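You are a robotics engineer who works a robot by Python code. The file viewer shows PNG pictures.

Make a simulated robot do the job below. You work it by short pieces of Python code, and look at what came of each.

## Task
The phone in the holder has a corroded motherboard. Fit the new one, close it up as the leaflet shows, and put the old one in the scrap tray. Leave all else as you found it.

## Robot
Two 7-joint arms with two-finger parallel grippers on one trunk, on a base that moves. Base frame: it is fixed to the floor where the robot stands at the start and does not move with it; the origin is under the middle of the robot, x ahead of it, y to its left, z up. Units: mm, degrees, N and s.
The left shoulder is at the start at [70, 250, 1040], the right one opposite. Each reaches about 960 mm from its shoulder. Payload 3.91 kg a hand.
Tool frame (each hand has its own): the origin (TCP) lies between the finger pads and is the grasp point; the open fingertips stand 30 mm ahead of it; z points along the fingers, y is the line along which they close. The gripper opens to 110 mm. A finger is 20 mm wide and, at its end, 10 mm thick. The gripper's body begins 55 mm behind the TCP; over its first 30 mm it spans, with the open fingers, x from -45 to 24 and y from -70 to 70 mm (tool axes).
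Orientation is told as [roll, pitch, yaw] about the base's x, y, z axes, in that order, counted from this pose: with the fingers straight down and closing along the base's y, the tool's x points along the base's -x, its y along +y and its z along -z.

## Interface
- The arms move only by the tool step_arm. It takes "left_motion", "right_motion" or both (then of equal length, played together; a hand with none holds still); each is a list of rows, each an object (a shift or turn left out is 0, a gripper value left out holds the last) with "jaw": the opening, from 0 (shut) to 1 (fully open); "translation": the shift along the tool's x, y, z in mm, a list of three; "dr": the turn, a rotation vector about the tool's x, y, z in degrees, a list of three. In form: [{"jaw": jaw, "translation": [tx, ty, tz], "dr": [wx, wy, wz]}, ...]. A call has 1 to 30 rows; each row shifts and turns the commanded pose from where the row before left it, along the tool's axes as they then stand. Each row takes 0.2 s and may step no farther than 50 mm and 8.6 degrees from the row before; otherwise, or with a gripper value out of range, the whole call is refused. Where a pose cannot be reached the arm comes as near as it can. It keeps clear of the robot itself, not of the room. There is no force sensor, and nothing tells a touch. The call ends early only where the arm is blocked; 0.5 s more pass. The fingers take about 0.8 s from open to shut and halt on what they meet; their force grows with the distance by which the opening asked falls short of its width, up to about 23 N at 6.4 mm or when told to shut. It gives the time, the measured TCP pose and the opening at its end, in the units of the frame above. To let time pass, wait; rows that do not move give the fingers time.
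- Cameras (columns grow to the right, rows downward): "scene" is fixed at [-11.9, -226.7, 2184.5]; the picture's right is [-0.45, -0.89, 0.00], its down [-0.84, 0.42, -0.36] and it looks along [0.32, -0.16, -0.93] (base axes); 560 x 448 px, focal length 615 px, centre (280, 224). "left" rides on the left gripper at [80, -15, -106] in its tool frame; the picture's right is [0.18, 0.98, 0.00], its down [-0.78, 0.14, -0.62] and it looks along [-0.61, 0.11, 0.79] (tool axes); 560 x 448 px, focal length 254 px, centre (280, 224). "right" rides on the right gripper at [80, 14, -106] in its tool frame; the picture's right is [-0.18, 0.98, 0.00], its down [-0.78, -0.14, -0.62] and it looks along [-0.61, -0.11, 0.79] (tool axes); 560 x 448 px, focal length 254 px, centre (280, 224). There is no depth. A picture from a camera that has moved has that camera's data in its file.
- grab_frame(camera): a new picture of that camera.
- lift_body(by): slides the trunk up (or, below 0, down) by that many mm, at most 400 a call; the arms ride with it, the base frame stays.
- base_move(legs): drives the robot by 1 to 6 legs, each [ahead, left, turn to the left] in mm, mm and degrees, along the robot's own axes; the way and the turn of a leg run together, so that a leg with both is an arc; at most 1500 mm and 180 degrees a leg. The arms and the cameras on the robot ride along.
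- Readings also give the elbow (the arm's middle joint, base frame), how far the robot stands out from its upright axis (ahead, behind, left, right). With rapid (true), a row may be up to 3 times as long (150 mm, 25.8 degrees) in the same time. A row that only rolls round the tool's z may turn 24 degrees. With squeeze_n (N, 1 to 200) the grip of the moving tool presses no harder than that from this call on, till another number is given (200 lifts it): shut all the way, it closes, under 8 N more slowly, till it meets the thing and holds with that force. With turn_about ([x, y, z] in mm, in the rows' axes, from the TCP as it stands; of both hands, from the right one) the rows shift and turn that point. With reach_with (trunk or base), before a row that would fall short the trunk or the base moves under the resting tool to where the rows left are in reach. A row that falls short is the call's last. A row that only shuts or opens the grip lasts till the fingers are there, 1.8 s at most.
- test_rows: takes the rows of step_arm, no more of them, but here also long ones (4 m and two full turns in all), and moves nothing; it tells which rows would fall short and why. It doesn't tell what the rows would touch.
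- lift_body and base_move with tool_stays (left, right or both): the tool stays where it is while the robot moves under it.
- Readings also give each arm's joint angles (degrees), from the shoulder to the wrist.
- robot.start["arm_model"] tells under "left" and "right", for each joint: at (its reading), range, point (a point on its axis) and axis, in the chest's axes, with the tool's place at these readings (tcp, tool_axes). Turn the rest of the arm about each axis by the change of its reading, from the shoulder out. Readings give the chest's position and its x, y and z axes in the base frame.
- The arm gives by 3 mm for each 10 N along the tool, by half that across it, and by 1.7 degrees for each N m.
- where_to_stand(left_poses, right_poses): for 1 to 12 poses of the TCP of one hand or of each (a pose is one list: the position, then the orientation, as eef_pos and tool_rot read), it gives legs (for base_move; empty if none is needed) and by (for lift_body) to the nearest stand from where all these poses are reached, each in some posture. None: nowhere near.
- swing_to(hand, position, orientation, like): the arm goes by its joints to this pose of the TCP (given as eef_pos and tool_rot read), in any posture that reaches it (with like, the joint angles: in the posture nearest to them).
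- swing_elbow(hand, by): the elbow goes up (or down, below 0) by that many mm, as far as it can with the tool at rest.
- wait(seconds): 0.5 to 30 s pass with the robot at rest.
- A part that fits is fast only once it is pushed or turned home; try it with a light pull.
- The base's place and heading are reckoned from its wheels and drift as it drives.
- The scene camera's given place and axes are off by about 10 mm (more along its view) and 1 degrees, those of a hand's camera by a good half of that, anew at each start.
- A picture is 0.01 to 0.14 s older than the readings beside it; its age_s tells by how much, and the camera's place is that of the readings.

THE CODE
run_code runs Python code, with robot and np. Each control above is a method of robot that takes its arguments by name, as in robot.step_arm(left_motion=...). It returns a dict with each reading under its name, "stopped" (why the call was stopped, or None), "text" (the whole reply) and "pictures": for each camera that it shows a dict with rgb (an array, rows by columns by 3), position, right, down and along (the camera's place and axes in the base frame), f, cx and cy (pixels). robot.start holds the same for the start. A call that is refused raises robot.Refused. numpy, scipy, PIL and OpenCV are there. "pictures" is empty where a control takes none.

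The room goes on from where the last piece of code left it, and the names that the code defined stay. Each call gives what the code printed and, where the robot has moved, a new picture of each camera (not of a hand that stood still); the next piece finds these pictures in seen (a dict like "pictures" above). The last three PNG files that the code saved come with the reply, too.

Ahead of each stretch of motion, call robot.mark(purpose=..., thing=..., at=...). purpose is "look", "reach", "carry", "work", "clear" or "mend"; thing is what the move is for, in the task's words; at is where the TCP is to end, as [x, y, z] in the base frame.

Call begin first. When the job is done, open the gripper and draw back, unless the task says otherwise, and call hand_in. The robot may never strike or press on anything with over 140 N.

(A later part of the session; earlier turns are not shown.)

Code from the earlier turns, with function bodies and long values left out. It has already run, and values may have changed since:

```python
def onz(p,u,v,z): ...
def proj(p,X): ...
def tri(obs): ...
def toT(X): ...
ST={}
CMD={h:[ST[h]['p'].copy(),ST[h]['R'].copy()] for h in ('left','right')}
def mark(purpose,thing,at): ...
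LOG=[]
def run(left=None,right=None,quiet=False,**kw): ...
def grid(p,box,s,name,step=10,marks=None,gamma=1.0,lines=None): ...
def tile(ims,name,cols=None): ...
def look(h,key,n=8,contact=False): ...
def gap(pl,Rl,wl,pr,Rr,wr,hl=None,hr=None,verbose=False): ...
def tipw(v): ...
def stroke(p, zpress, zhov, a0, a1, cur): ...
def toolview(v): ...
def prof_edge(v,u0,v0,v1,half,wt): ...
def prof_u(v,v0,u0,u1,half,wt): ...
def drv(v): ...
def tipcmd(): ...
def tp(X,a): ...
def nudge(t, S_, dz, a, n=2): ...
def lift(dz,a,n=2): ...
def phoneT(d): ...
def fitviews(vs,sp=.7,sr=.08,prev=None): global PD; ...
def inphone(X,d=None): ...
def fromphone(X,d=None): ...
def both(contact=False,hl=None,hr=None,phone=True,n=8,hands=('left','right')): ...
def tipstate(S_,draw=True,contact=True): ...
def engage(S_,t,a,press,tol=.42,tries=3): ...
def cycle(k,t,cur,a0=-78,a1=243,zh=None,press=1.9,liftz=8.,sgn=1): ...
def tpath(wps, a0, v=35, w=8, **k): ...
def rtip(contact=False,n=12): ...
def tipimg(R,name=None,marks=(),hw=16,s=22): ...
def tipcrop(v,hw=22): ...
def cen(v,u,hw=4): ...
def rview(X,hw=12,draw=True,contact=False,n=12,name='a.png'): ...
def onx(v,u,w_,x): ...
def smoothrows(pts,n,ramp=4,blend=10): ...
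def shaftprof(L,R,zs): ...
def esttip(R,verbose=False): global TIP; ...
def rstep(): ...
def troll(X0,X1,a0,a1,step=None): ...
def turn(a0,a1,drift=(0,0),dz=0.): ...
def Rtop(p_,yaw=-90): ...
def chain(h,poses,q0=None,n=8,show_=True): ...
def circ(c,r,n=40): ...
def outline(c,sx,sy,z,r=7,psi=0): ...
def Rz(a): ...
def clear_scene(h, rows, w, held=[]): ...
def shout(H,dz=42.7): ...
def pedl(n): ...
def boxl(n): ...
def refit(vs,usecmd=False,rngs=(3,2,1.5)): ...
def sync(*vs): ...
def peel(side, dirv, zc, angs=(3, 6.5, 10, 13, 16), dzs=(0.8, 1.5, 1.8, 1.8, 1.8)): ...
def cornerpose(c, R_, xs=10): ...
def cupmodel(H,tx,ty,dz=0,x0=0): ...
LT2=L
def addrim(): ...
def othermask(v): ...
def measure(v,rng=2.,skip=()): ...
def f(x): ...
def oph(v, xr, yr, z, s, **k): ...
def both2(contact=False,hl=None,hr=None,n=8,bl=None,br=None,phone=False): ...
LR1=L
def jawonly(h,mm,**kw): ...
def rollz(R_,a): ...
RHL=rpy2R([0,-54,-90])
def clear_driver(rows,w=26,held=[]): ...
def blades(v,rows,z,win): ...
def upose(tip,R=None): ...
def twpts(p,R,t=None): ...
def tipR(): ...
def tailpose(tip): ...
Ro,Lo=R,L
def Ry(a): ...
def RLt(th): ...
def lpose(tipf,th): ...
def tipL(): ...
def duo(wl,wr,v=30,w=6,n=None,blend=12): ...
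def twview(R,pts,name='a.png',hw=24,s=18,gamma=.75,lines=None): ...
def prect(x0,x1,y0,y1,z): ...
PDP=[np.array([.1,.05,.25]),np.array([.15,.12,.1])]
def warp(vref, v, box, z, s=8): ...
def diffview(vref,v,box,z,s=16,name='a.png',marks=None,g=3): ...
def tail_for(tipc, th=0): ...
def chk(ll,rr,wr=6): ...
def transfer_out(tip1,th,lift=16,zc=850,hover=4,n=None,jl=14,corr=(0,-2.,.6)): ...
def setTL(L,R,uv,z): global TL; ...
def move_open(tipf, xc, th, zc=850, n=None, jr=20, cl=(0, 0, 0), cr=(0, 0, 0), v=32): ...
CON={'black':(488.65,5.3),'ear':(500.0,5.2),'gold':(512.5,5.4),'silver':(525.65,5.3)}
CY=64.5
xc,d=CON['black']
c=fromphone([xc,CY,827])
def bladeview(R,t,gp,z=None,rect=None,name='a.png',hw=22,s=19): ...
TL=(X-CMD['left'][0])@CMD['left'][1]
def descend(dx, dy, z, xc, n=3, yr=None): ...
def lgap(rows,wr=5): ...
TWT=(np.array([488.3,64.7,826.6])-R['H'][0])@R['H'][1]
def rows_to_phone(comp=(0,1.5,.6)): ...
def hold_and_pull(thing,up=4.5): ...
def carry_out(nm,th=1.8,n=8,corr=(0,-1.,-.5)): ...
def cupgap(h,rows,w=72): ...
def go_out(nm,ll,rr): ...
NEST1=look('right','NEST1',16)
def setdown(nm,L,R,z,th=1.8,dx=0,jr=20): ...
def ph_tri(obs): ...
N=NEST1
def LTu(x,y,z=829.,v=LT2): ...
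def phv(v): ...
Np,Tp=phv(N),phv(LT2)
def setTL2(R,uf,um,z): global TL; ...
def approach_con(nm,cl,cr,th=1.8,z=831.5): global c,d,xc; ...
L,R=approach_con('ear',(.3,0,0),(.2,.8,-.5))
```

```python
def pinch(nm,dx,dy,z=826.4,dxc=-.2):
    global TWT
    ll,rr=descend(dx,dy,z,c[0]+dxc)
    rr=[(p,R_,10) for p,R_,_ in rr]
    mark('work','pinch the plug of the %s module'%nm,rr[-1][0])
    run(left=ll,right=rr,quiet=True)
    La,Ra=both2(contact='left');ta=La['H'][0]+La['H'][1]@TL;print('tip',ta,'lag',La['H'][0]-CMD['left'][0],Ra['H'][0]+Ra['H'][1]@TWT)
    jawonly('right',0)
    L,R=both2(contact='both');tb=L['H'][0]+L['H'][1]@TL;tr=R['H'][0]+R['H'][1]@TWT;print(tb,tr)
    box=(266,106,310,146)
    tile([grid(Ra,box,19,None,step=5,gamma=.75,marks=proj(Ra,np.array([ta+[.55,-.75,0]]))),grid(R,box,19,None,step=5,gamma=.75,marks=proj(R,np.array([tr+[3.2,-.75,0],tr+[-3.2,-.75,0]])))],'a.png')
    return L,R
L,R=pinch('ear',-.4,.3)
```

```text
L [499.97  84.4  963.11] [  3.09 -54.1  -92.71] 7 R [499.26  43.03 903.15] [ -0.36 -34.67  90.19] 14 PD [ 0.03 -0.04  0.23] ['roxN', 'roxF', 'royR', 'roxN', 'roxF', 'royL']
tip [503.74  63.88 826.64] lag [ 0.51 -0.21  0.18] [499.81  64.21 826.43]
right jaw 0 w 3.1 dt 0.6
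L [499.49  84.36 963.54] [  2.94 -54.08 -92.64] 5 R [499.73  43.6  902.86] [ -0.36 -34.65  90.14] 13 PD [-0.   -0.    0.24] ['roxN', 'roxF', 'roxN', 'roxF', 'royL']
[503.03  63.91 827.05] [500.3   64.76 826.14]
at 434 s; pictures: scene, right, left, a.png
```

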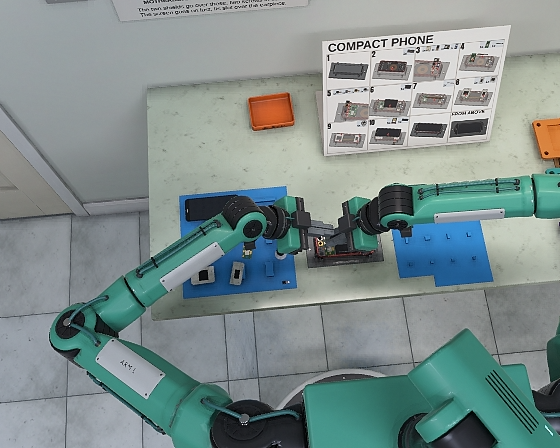

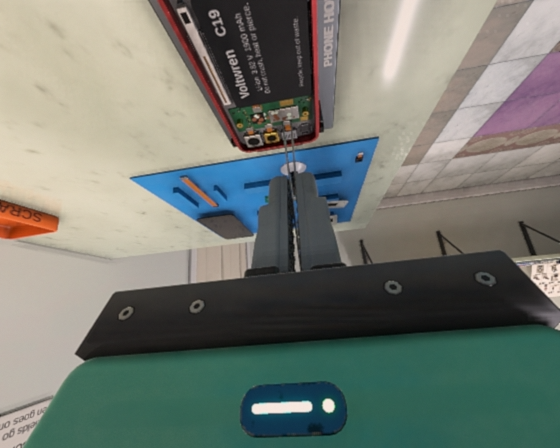

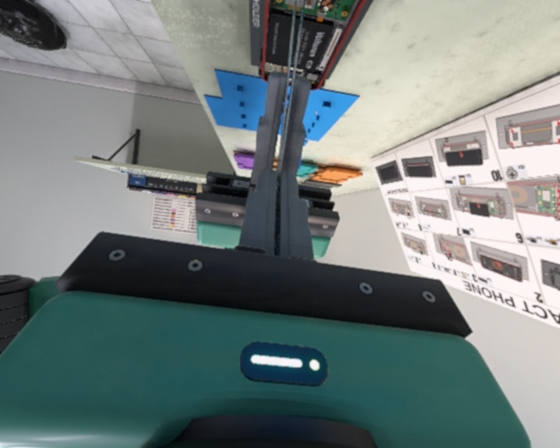

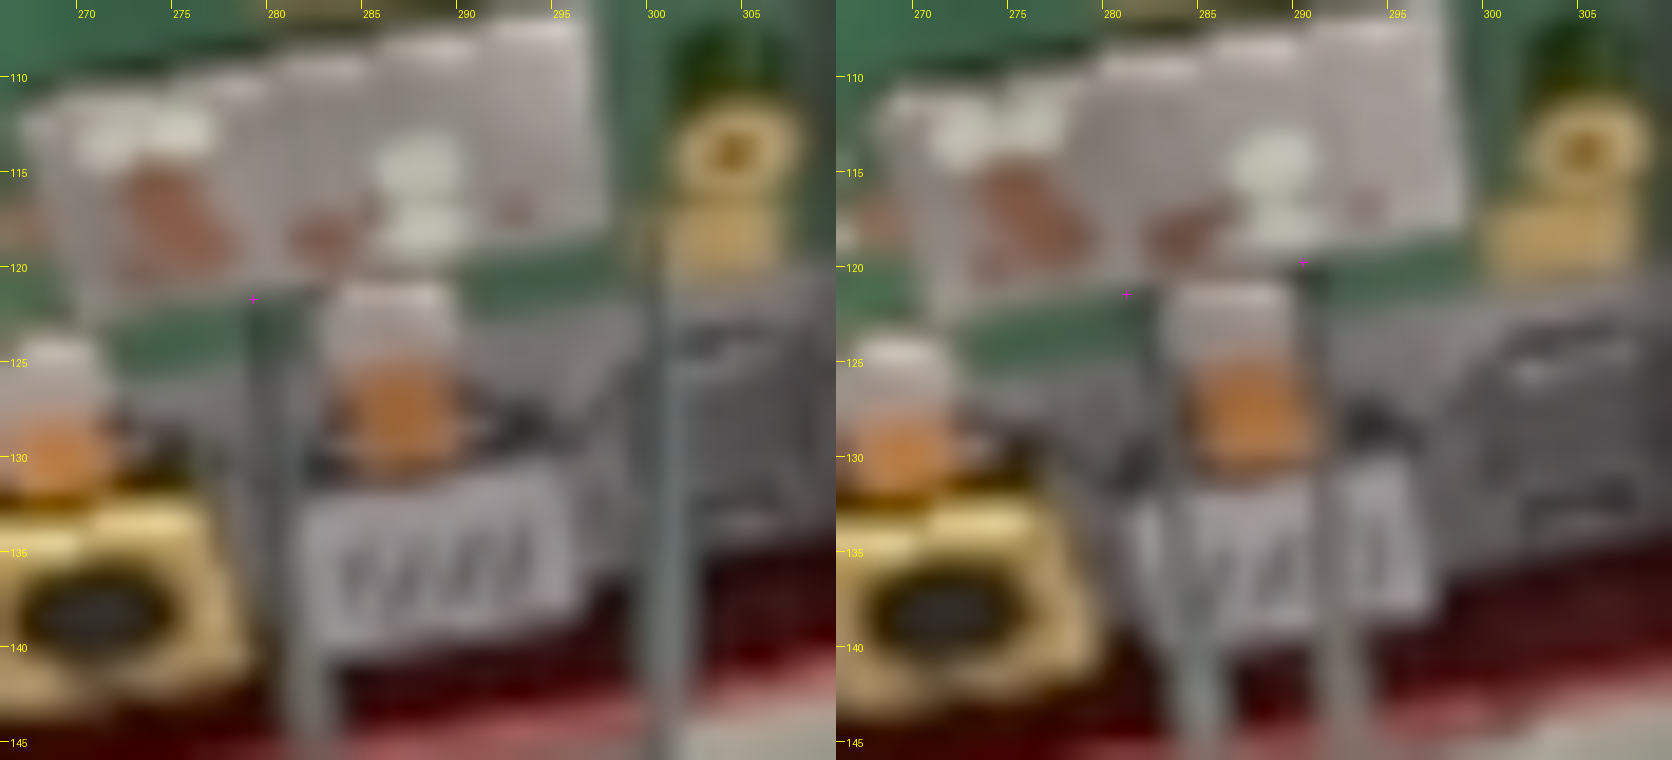

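```python
TWT=(np.array([500.0,64.8,826.7])-R['H'][0])@R['H'][1];print(TWT)
L,R=hold_and_pull('the earpiece',up=5)
```

```text
[25.87  0.15 74.71]
[20, 21, 27, 24, 19, 16, 19, 25]
L [508.18  79.95 850.67] [  0.11 -54.13 -90.07] 2 R [499.61  43.66 903.24] [ -0.25 -34.64  90.12] 9 PD [ 0.13 -0.02  0.24] ['roxN', 'roxF', 'royL']
w 58.5 3.1
L [508.14  79.08 850.68] [  0.17 -54.18 -90.16] 3 R [499.51  43.22 908.32] [ -0.31 -34.61  90.12] 8 PD [0.08 0.02 0.19] ['roxN', 'roxF', 'royL']
w 3.1 lag [0.02 0.39 0.32]
at 438 s; pictures: scene, right, left, a.png
```

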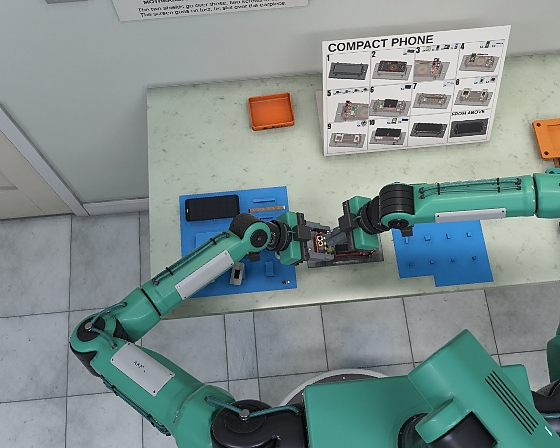

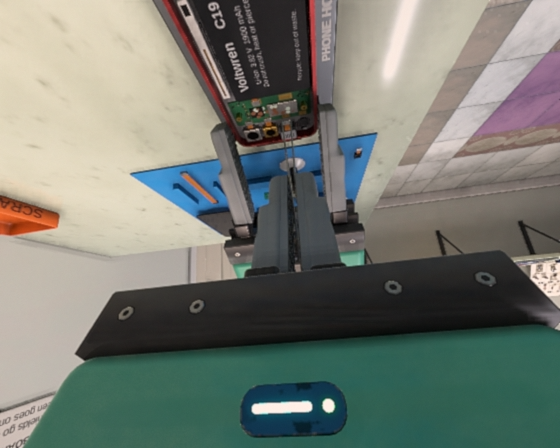

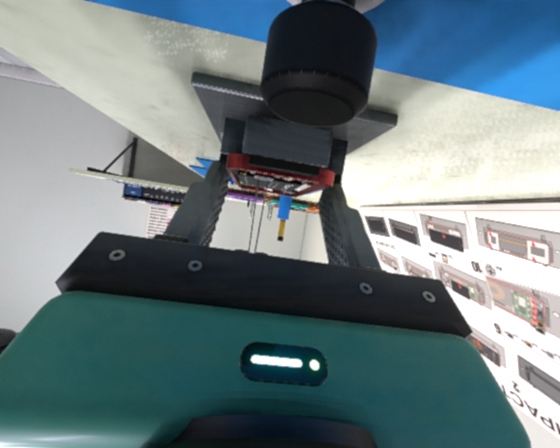

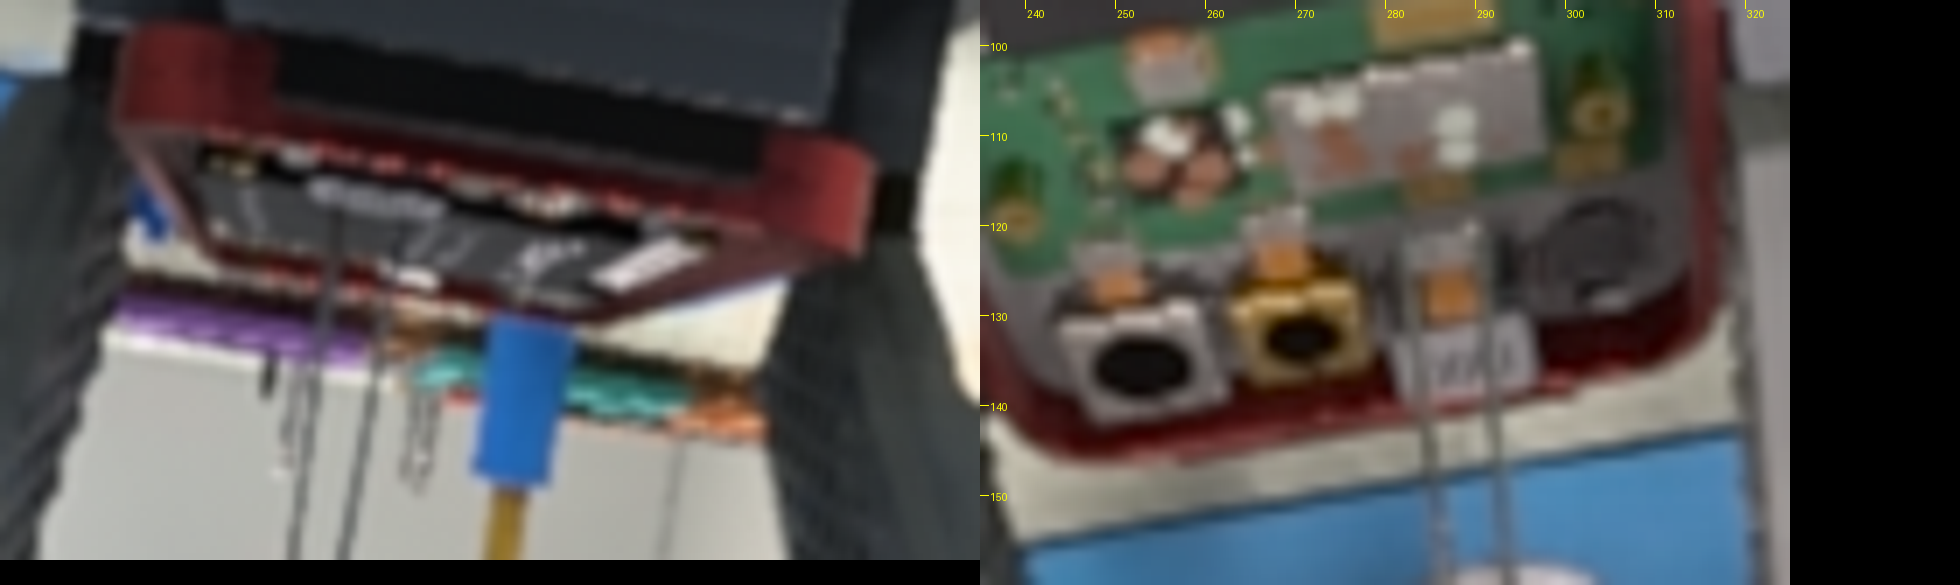

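```python
ll,rr=carry_out('ear',corr=(-.5,0,0))
L,R=go_out('ear',ll,rr)
NEST2=look('right','NEST2',16);refit([NEST2],usecmd=True)
grid(NEST2,(30,0,230,110),8,'b.png',step=10,gamma=.7)
if 2.5<ST['right']['w']<4: L,R,t=setdown('ear',L,R,803.5)
```

```text
[36, 37, 35, 28, 19, 16, 21, 28, 18, 18, 18] 33.97969292032585
L [457.07 176.09 944.48] [  3.12 -53.88 -92.46] 7 R [458.88 137.35 884.85] [ -0.25 -34.91  90.15] 21 PD [ 0.05 -0.29  0.24] ['roxF', 'riyL', 'roxF', 'royL', 'rixN']
arrive [ 0.38 -0.3  -1.43] [ 0.73  1.01 -0.38]
[459.   158.89 808.78] [458.19 177.28 945.49] 3.1
left w 1.2
L [458.91 176.97 940.27] [  3.19 -54.08 -92.64] 7 R [458.85 137.52 879.98] [ -0.16 -34.92  90.04] 21 PD [ 0.01 -0.27  0.27] ['roxF', 'riyL', 'roxF', 'royL', 'rixN']
right jaw 20 w 20.2 dt 0.6
L [459.43 177.08 940.37] [  3.29 -54.07 -92.67] 8 R [458.72 137.59 880.06] [ -0.08 -34.84  90.  ] 20 PD [ 0.01 -0.26  0.25] ['roxF', 'riyL', 'roxF', 'royL', 'rixN']
[458.9  159.08 803.92]
at 443 s; pictures: scene, right, left, b.png, a.png
```

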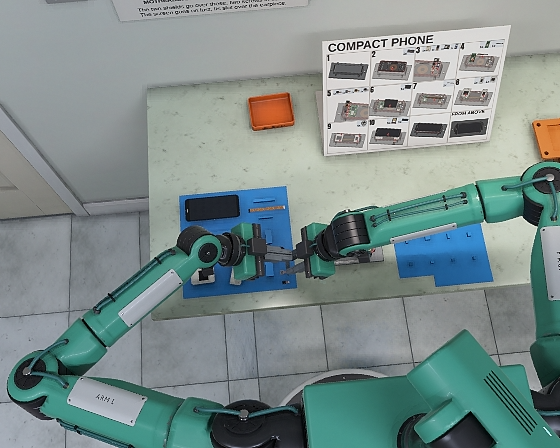

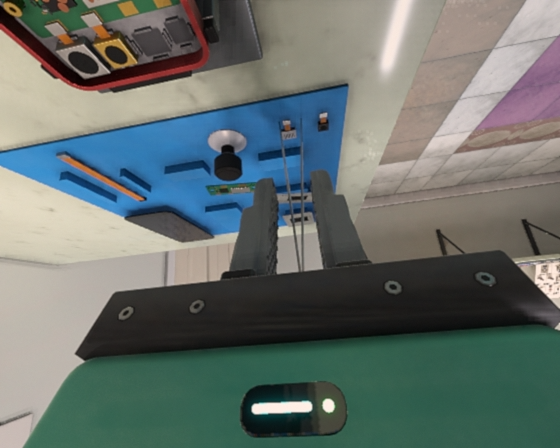

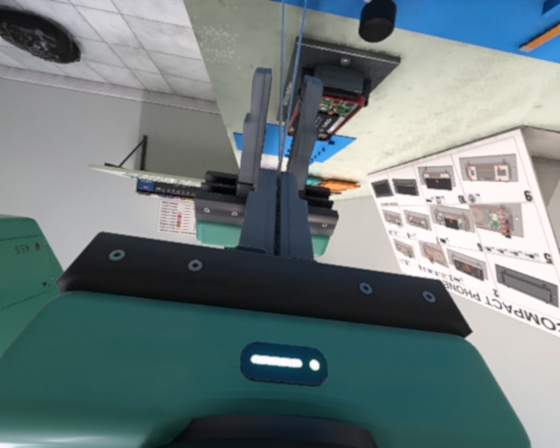

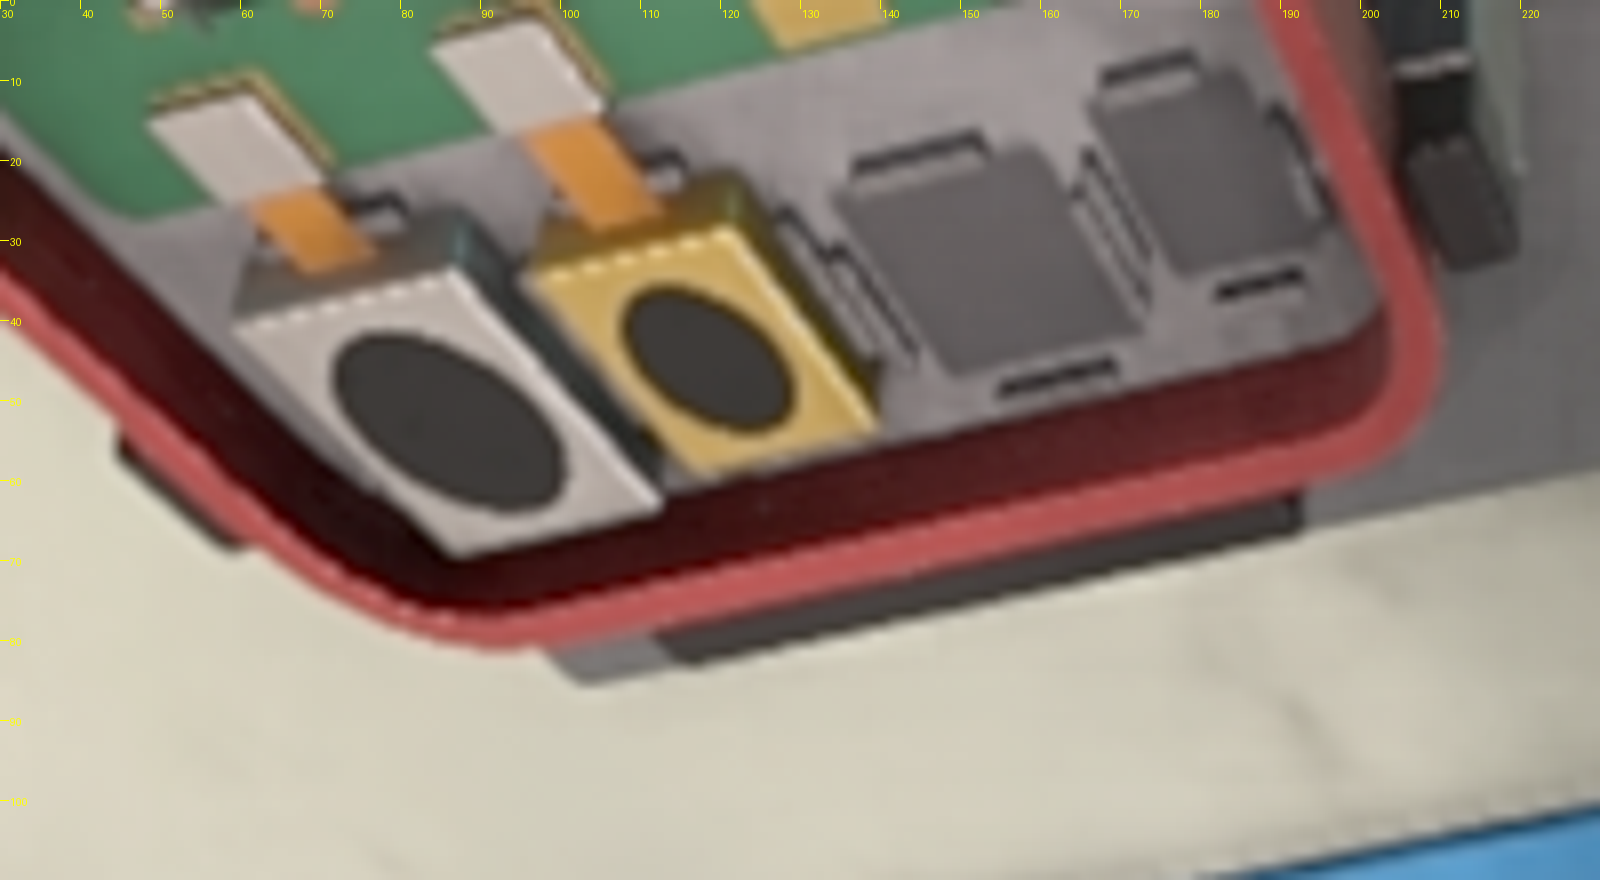

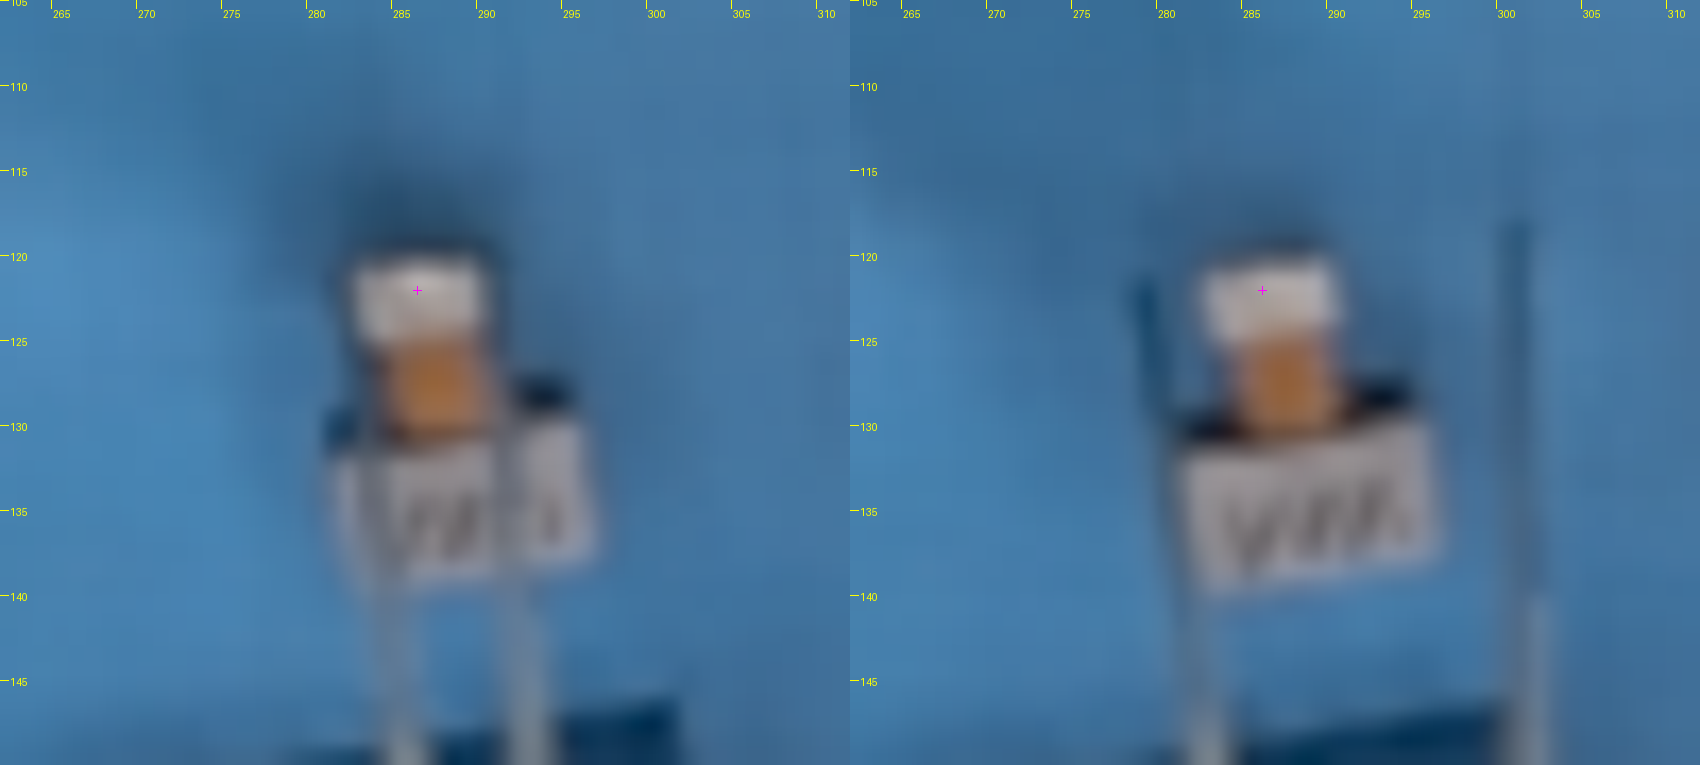

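```python
sync(L,R)
def setTL2(R,uf,um,z):
    global TL
    Xf=onz(R,*uf,z)+[-.55,.75,0];Xm=onz(R,*um,z+.1)+[14.3,.75,0];X=(Xf+Xm)/2
    TL=(X-CMD['left'][0])@CMD['left'][1];print('fixed',Xf,'from moving',Xm,'TL',TL,'tail',CMD['left'][0]+CMD['left'][1]@[10,0,30])
setTL2(R,(279.2,121.1),(301.1,117.7),803.9)
L,R=approach_con('gold',(0,.2,0),(.6,1.2,-.7))
```

```text
fixed [462.87 157.61 803.9 ] from moving [462.91 158.06 804.  ] TL [99.09 -0.82 95.78] tail [460.23 158.69 914.66]
[18, 18, 18, 18, 18, 18] [array([465., 155., 817.]), array([473., 139., 835.]), array([486., 118., 846.]), array([499.,  94., 846.]), array([512.,  72., 840.]), array([516.,  64., 832.])]
L [511.1   83.62 969.82] [  3.12 -54.03 -92.56] 7 R [512.73  43.13 907.47] [ -0.11 -35.02  90.04] 16 PD [-0.06  0.01  0.23] ['roxN', 'roxF', 'royR', 'roxN', 'roxF', 'royL']
arrive [-1.46 -0.09  1.9 ] [-0.34 -0.67  0.64]
[514.56  64.37 833.4 ] target 515.8213239444013 64.25836320828463
at 444 s; pictures: scene, right, left, a.png
```

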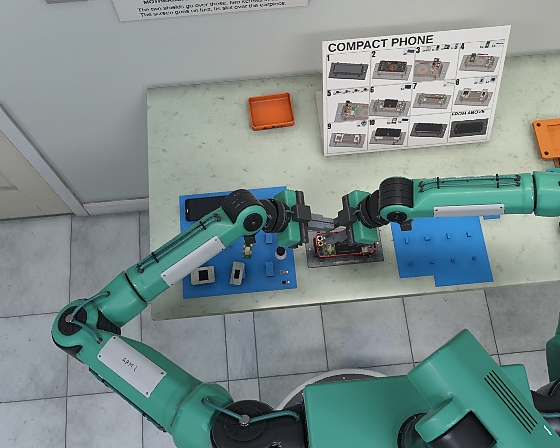

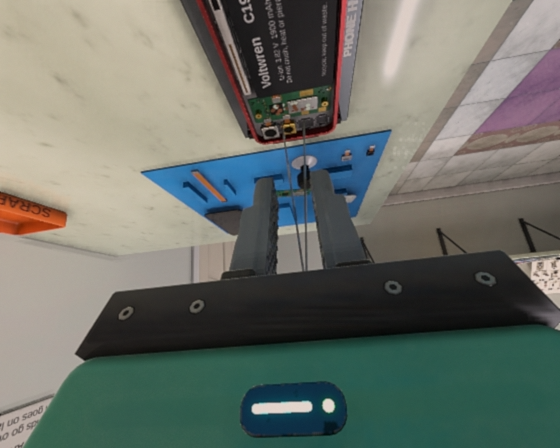

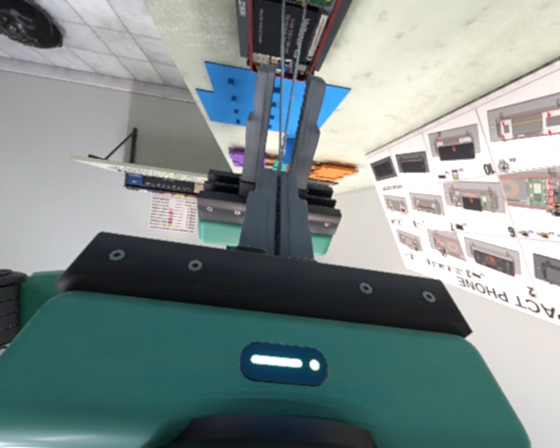

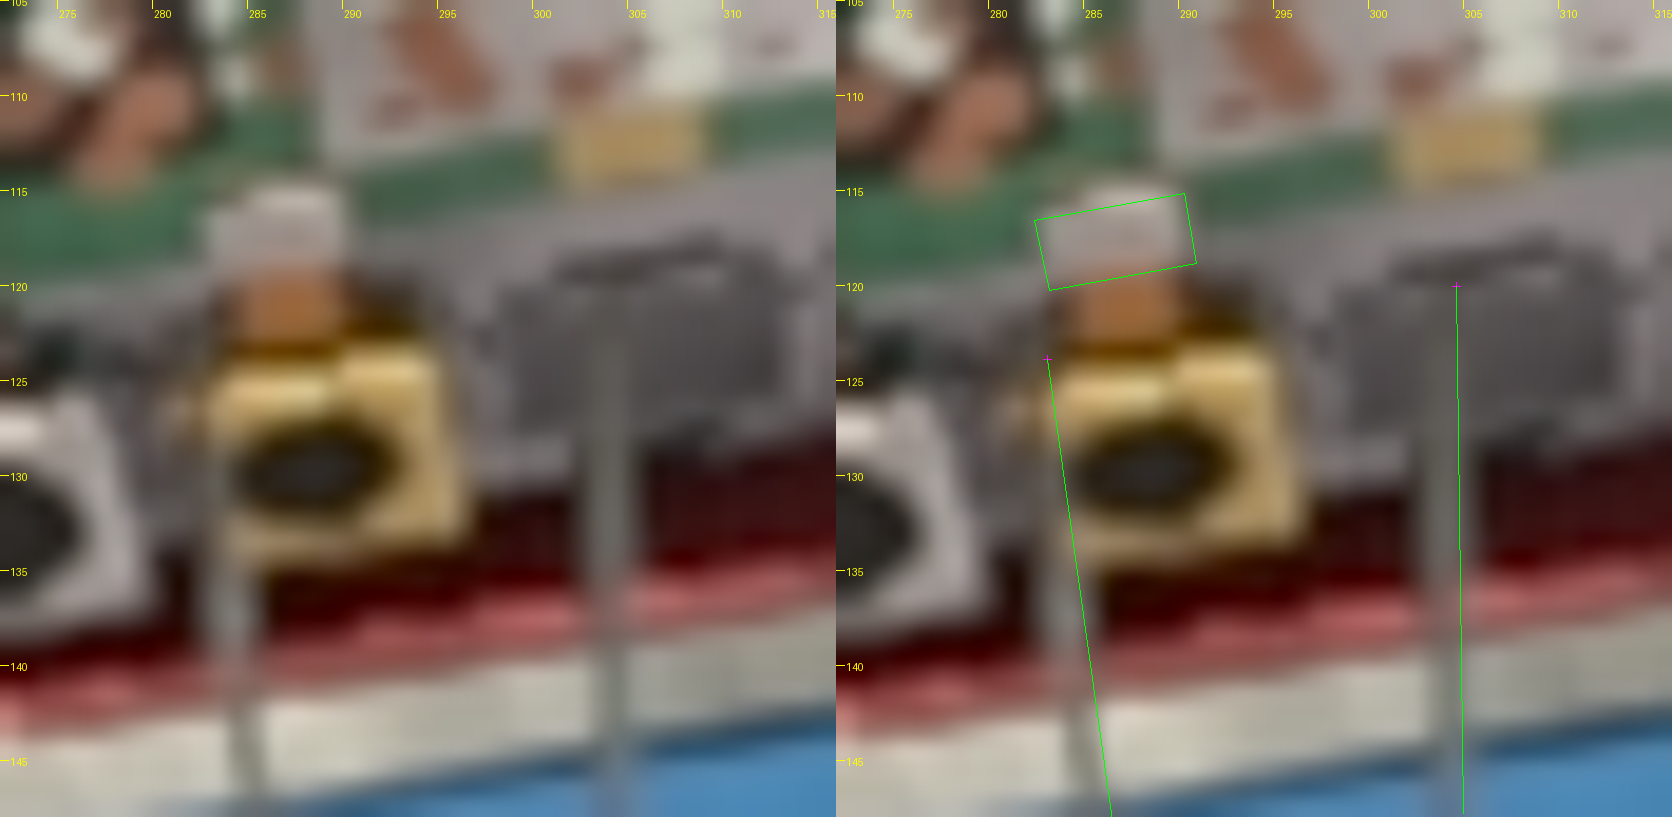

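```python
L,R=pinch('gold',.7,.1,dxc=0)
```

```text
L [511.69  84.6  963.63] [  3.48 -54.06 -92.87] 7 R [512.06  42.28 902.83] [ -0.04 -34.95  89.93] 14 PD [-0.03 -0.01  0.26] ['roxN', 'roxF', 'royR', 'roxN', 'roxF', 'royL']
tip [515.71  65.09 827.26] lag [-0.11  0.88  0.81] [511.99  63.89 826.78]
right jaw 0 w 3.4 dt 0.6
L [511.62  84.45 963.66] [  3.3  -54.07 -92.78] 7 R [512.28  42.32 902.29] [ -0.06 -34.95  89.88] 15 PD [-0.02 -0.    0.23] ['roxN', 'roxF', 'royR', 'roxN', 'roxF', 'royL']
[515.37  64.91 827.28] [512.25  63.91 826.23]
at 446 s; pictures: scene, right, left, a.png
```

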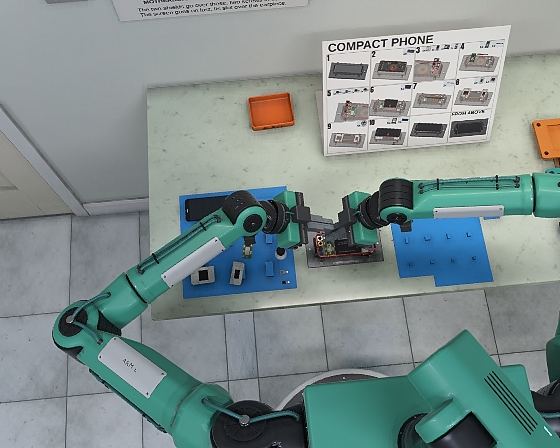

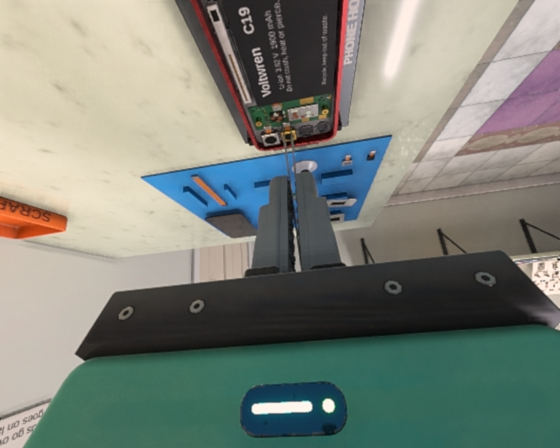

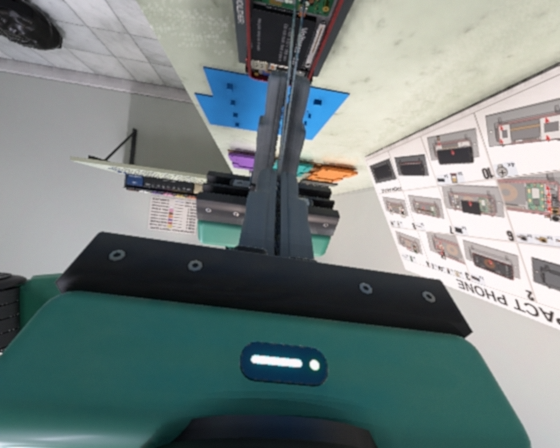

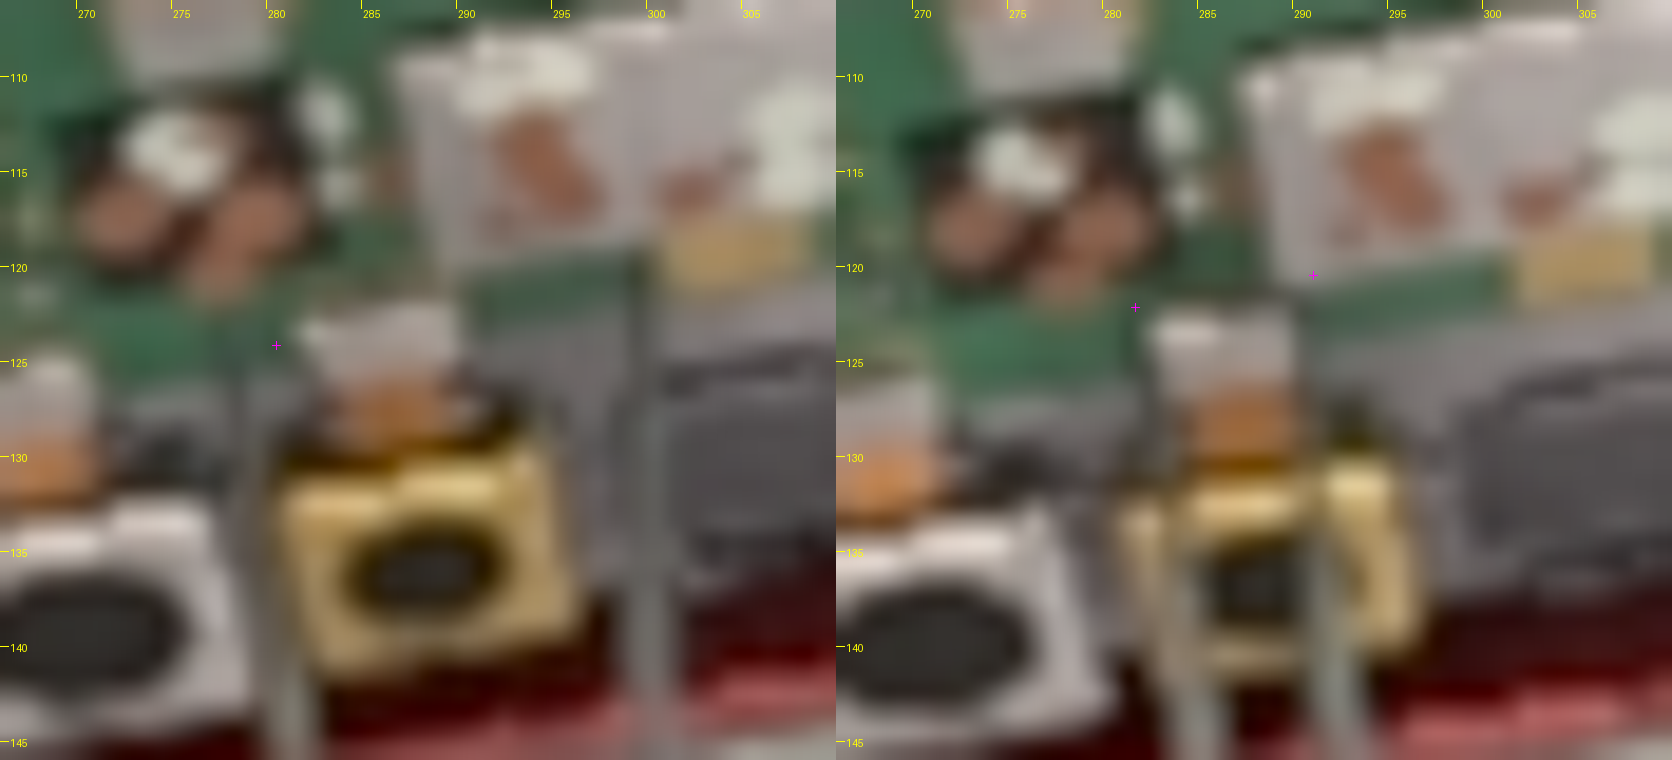

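```python
TWT=(np.array([512.3,64.5,827.0])-R['H'][0])@R['H'][1];print(TWT)
L,R=hold_and_pull('the gold module',up=5)
```

```text
[24.94  0.1  74.42]
[19, 20, 26, 24, 19, 20, 22, 28]
L [508.21  80.13 848.58] [  0.01 -53.86 -90.13] 3 R [512.03  42.41 902.33] [ -0.05 -34.98  89.94] 11 PD [-0.01  0.01  0.25] ['roxN', 'roxF', 'royL']
w 58.4 3.4
L [508.21  79.93 848.54] [ -0.01 -53.95 -90.12] 3 R [512.2   42.86 906.46] [  0.01 -34.97  89.9 ] 10 PD [ 0.02 -0.01  0.25] ['roxN', 'roxF', 'royL']
w 3.4 lag [-0.27  0.06 -0.97]
at 450 s; pictures: scene, right, left, a.png
```

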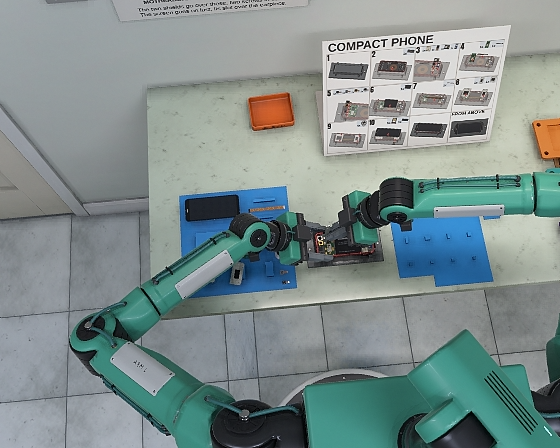

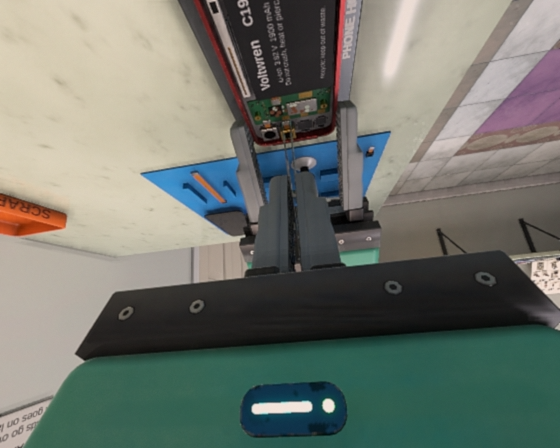

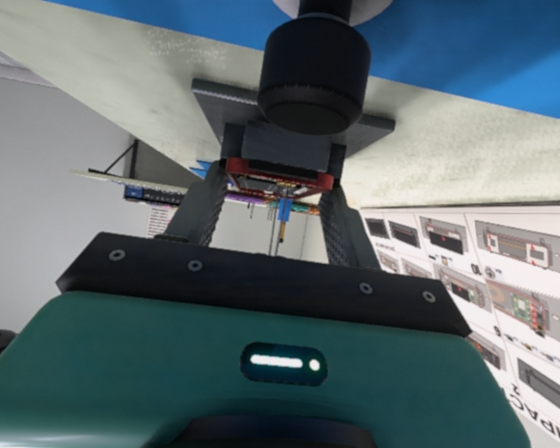

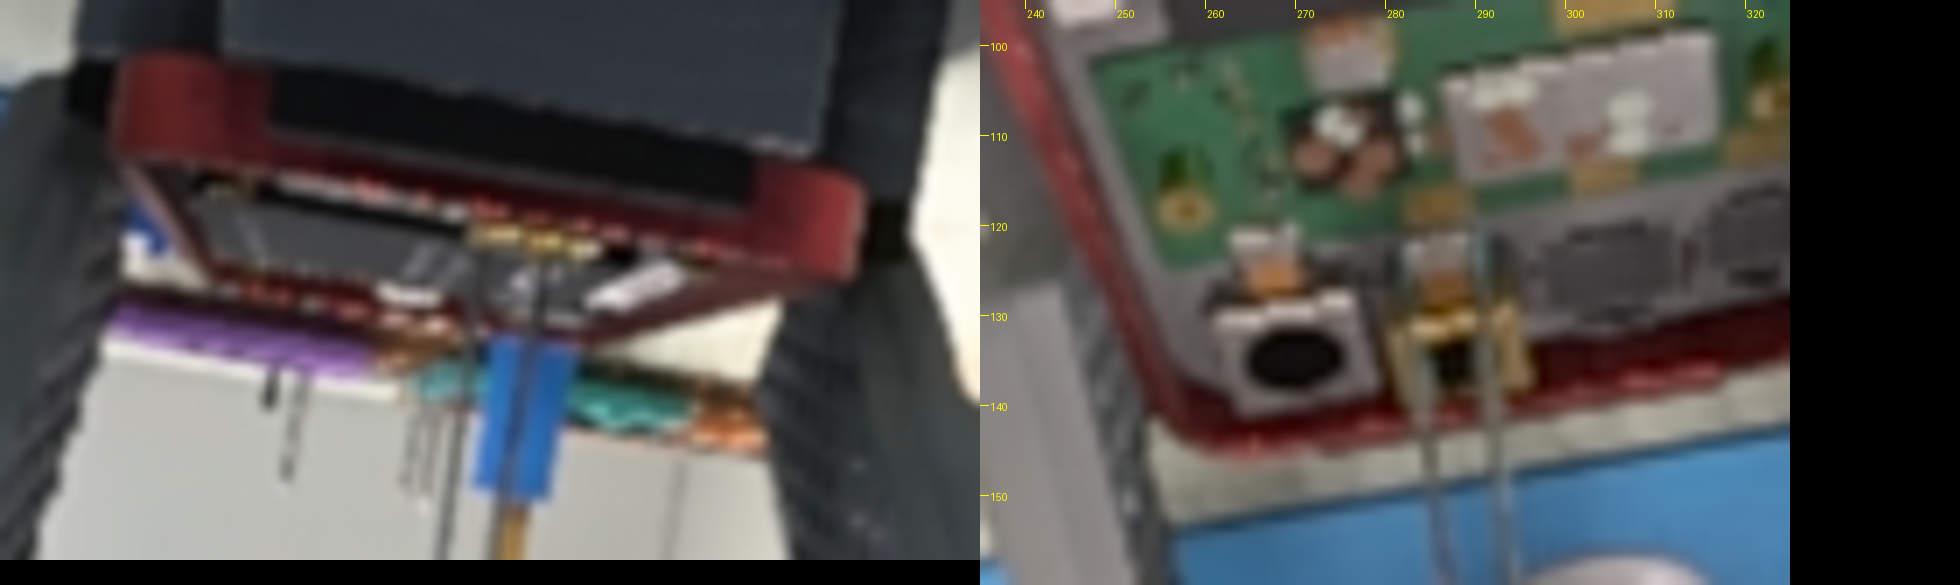

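```python
print([np.round(toT(r_['right_eef_pos']),2) for r_ in LOG[-4:]])
ll,rr=carry_out('gold',corr=(0,0,0))
print(cupgap('left',ll),cupgap('right',rr,20))
```

```text
[array([510.23,  43.28, 903.3 ]), array([510.73,  43.37, 902.9 ]), array([510.53,  43.61, 903.  ]), array([512.55,  44.5 , 906.8 ])]
[38, 36, 38, 31, 22, 17, 22, 28, 18, 18, 18] 33.82410796514426
[-10, -8, 2, 14, 32, 44, 51, 66, 68, 55, 48] [90, 92, 94, 87, 72, 57, 43, 31, 22, 15, 15]
at 450 s; pictures: none, as the robot has not moved
```

```python
def carry_out2(nm,corr=(0,0,0),n=8):
    ll,rr=carry_out(nm,corr=corr,n=n)
    t0=tipR();Rr=CMD['right'][1]
    rr=[(upose(t0+[0,0,z],Rr),Rr,None) for z in (2.5,6,10,13.5)]+rr[2:]
    ll=[(CMD['left'][0].copy(),RHL,None)]*2+ll
    return ll,rr
ll,rr=carry_out2('gold');print(len(ll),len(rr))
L,R=go_out('gold',ll,rr)
NEST3=look('right','NEST3',16);refit([NEST3],usecmd=True)
grid(NEST3,(260,0,470,110),7.5,'b.png',step=10,gamma=.7)
if 2.5<ST['right']['w']<4: L,R,t=setdown('gold',L,R,803.6)
```

```text
[38, 36, 38, 31, 22, 17, 22, 28, 18, 18, 18] 33.82410796514426
13 13
L [551.88 177.34 946.27] [  3.17 -54.14 -92.58] 8 R [551.94 136.58 883.57] [ -0.02 -34.91  89.95] 18 PD [-0.19 -0.41  0.25] ['roxN', 'rixF', 'riyL', 'royL']
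arrive [0.69 0.94 0.36] [-0.16  0.83 -0.9 ]
[551.88 158.72 808.27] [551.07 177.11 944.98] 3.4
left w 1.2
L [551.38 176.54 939.76] [  3.19 -53.82 -92.59] 9 R [551.96 136.2  878.94] [  0.01 -34.93  89.94] 19 PD [-0.1  -0.4   0.21] ['roxN', 'rixF', 'riyL', 'royL', 'rixF']
right jaw 20 w 19.7 dt 0.6
L [551.36 176.59 939.79] [  3.19 -53.81 -92.55] 8 R [551.94 136.35 878.76] [  0.08 -34.9   89.94] 23 PD [-0.06 -0.37  0.22] ['roxN', 'riyL', 'royL', 'rixF']
[551.87 158.36 803.65]
at 455 s; pictures: scene, right, left, b.png, a.png
```

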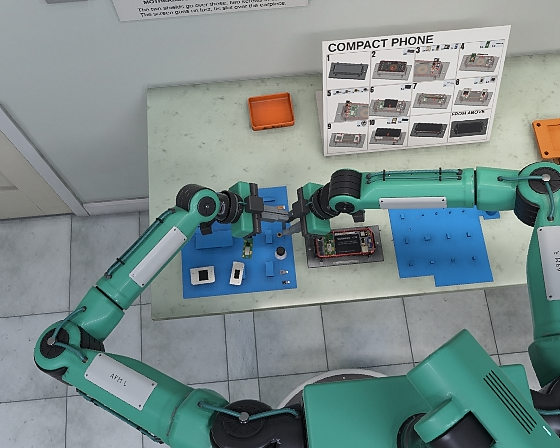

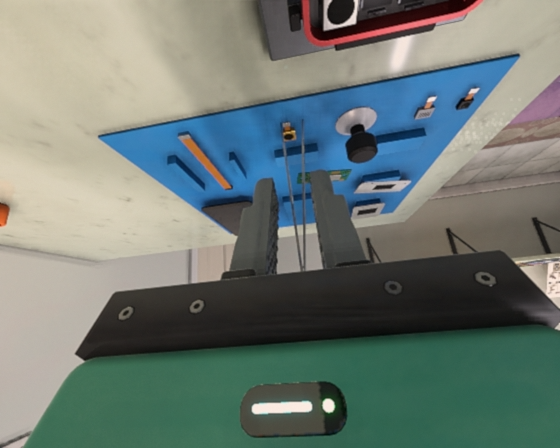

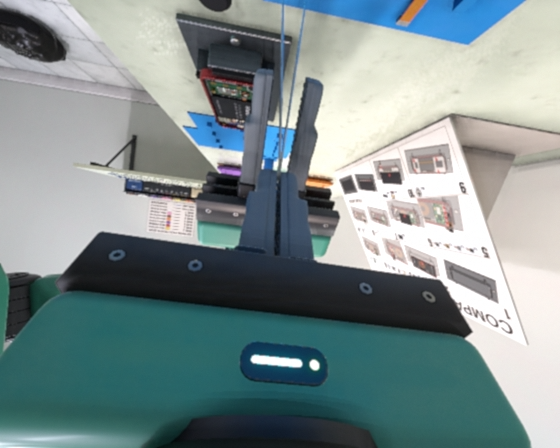

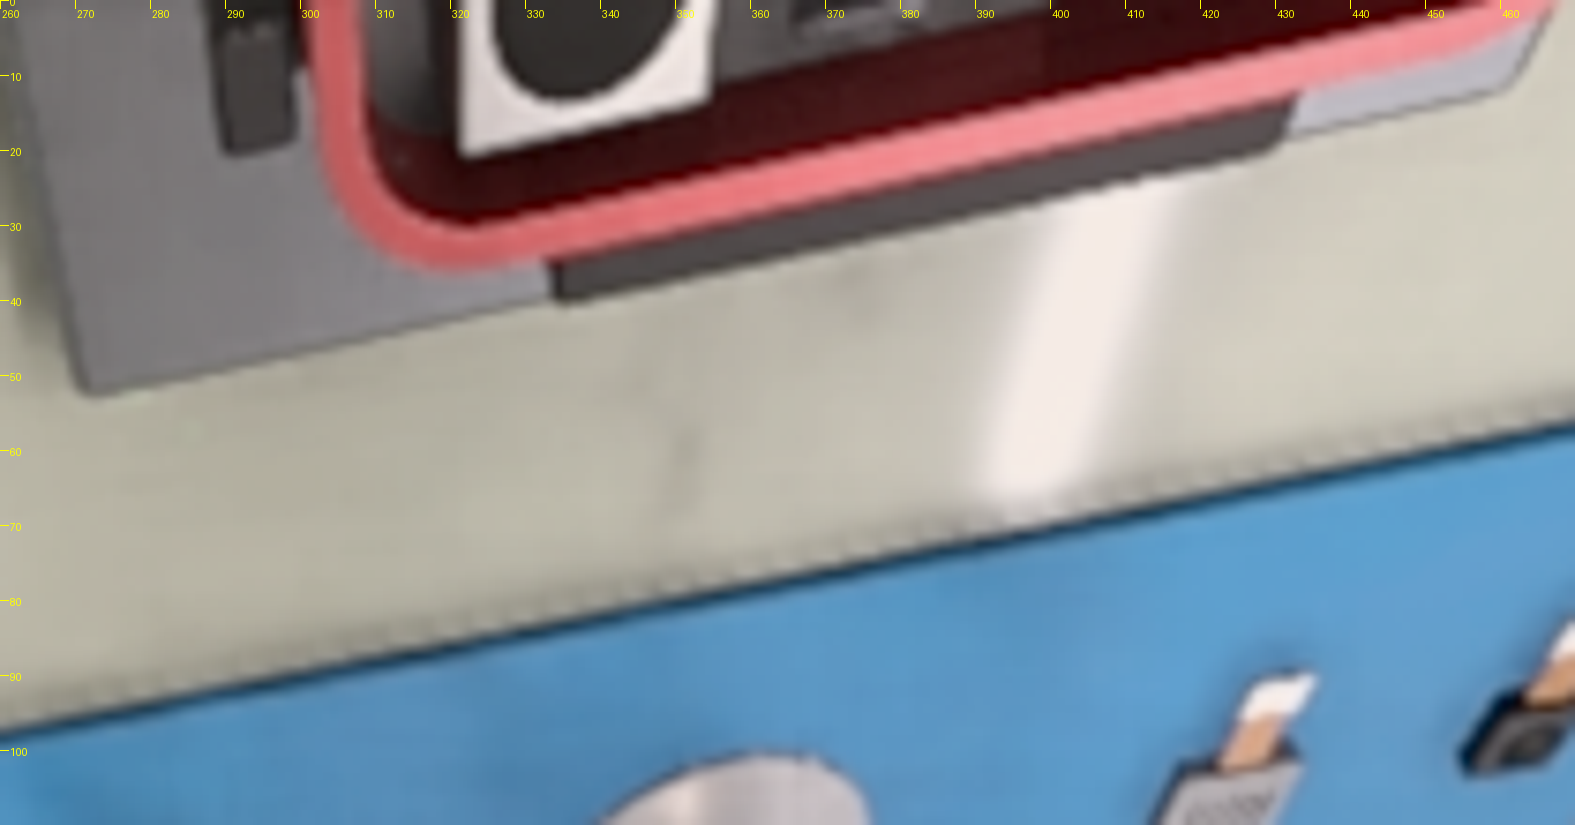

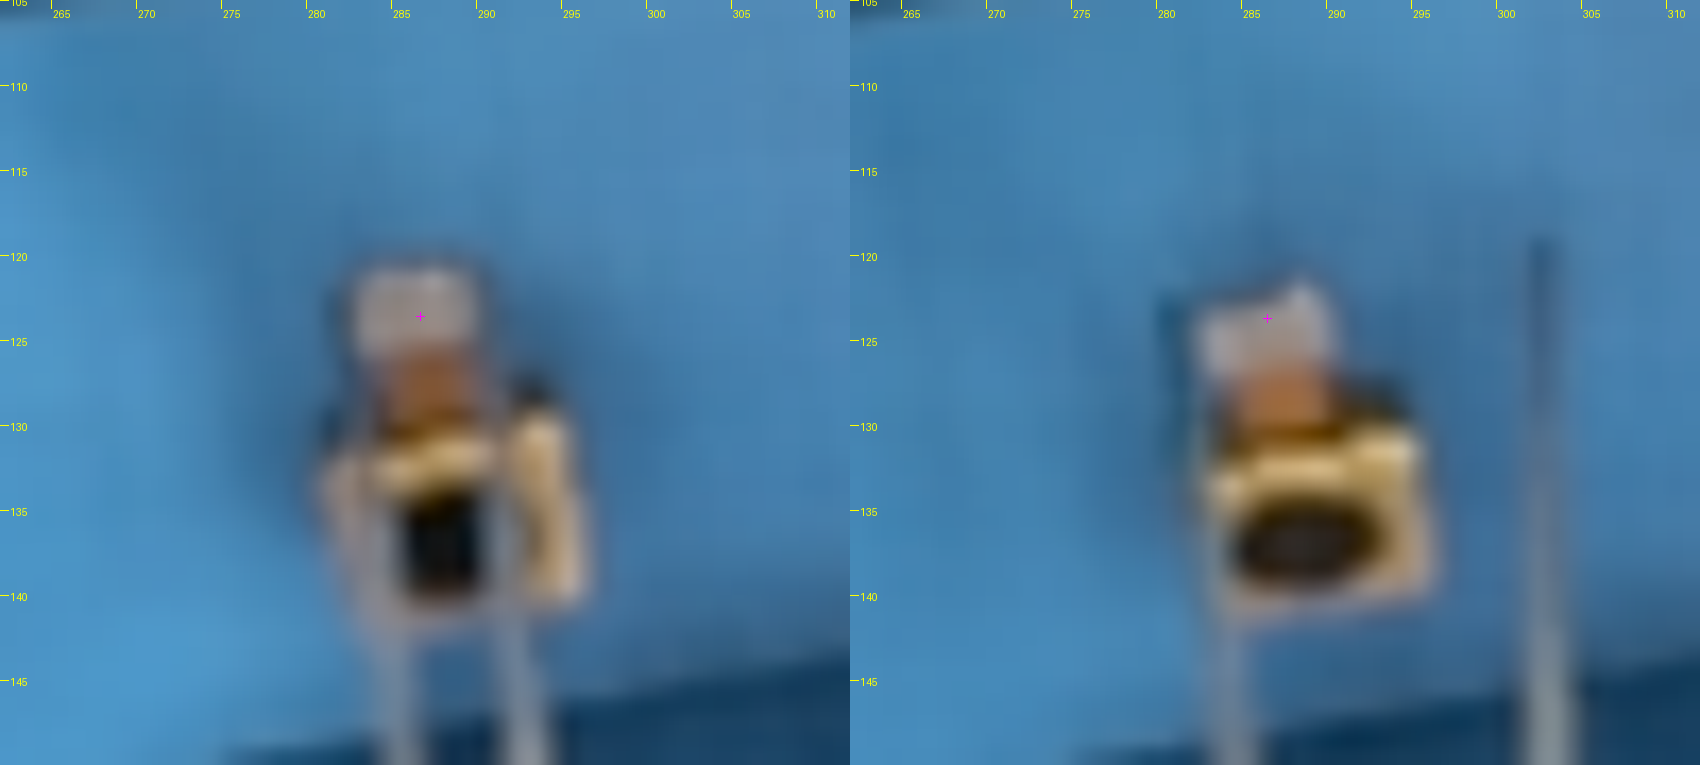

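```python
sync(L,R)
setTL2(R,(280.5,122.1),(302.6,118.8),803.65)
L,R=approach_con('silver',(.7,.3,-.3),(.0,.9,-.7))
```

```text
fixed [555.1  156.39 803.65] from moving [555.06 156.99 803.75] TL [98.44 -0.55 96.12] tail [552.16 158.2  914.07]
[18, 18, 19, 19, 19] [array([554., 152., 818.]), array([548., 132., 840.]), array([541., 104., 846.]), array([533.,  75., 841.]), array([530.,  64., 831.])]
L [524.51  85.29 967.31] [  3.1  -53.78 -92.49] 7 R [525.23  42.4  906.5 ] [  0.07 -34.97  89.93] 16 PD [-0.15 -0.01  0.19] ['roxN', 'roxF', 'royR', 'roxN', 'roxF', 'royL']
arrive [-1.53  0.9   0.03] [-0.29 -0.44  0.43]
[528.24  65.39 831.23] target 528.8664169541124 64.19070533939454
at 457 s; pictures: scene, right, left, a.png
```

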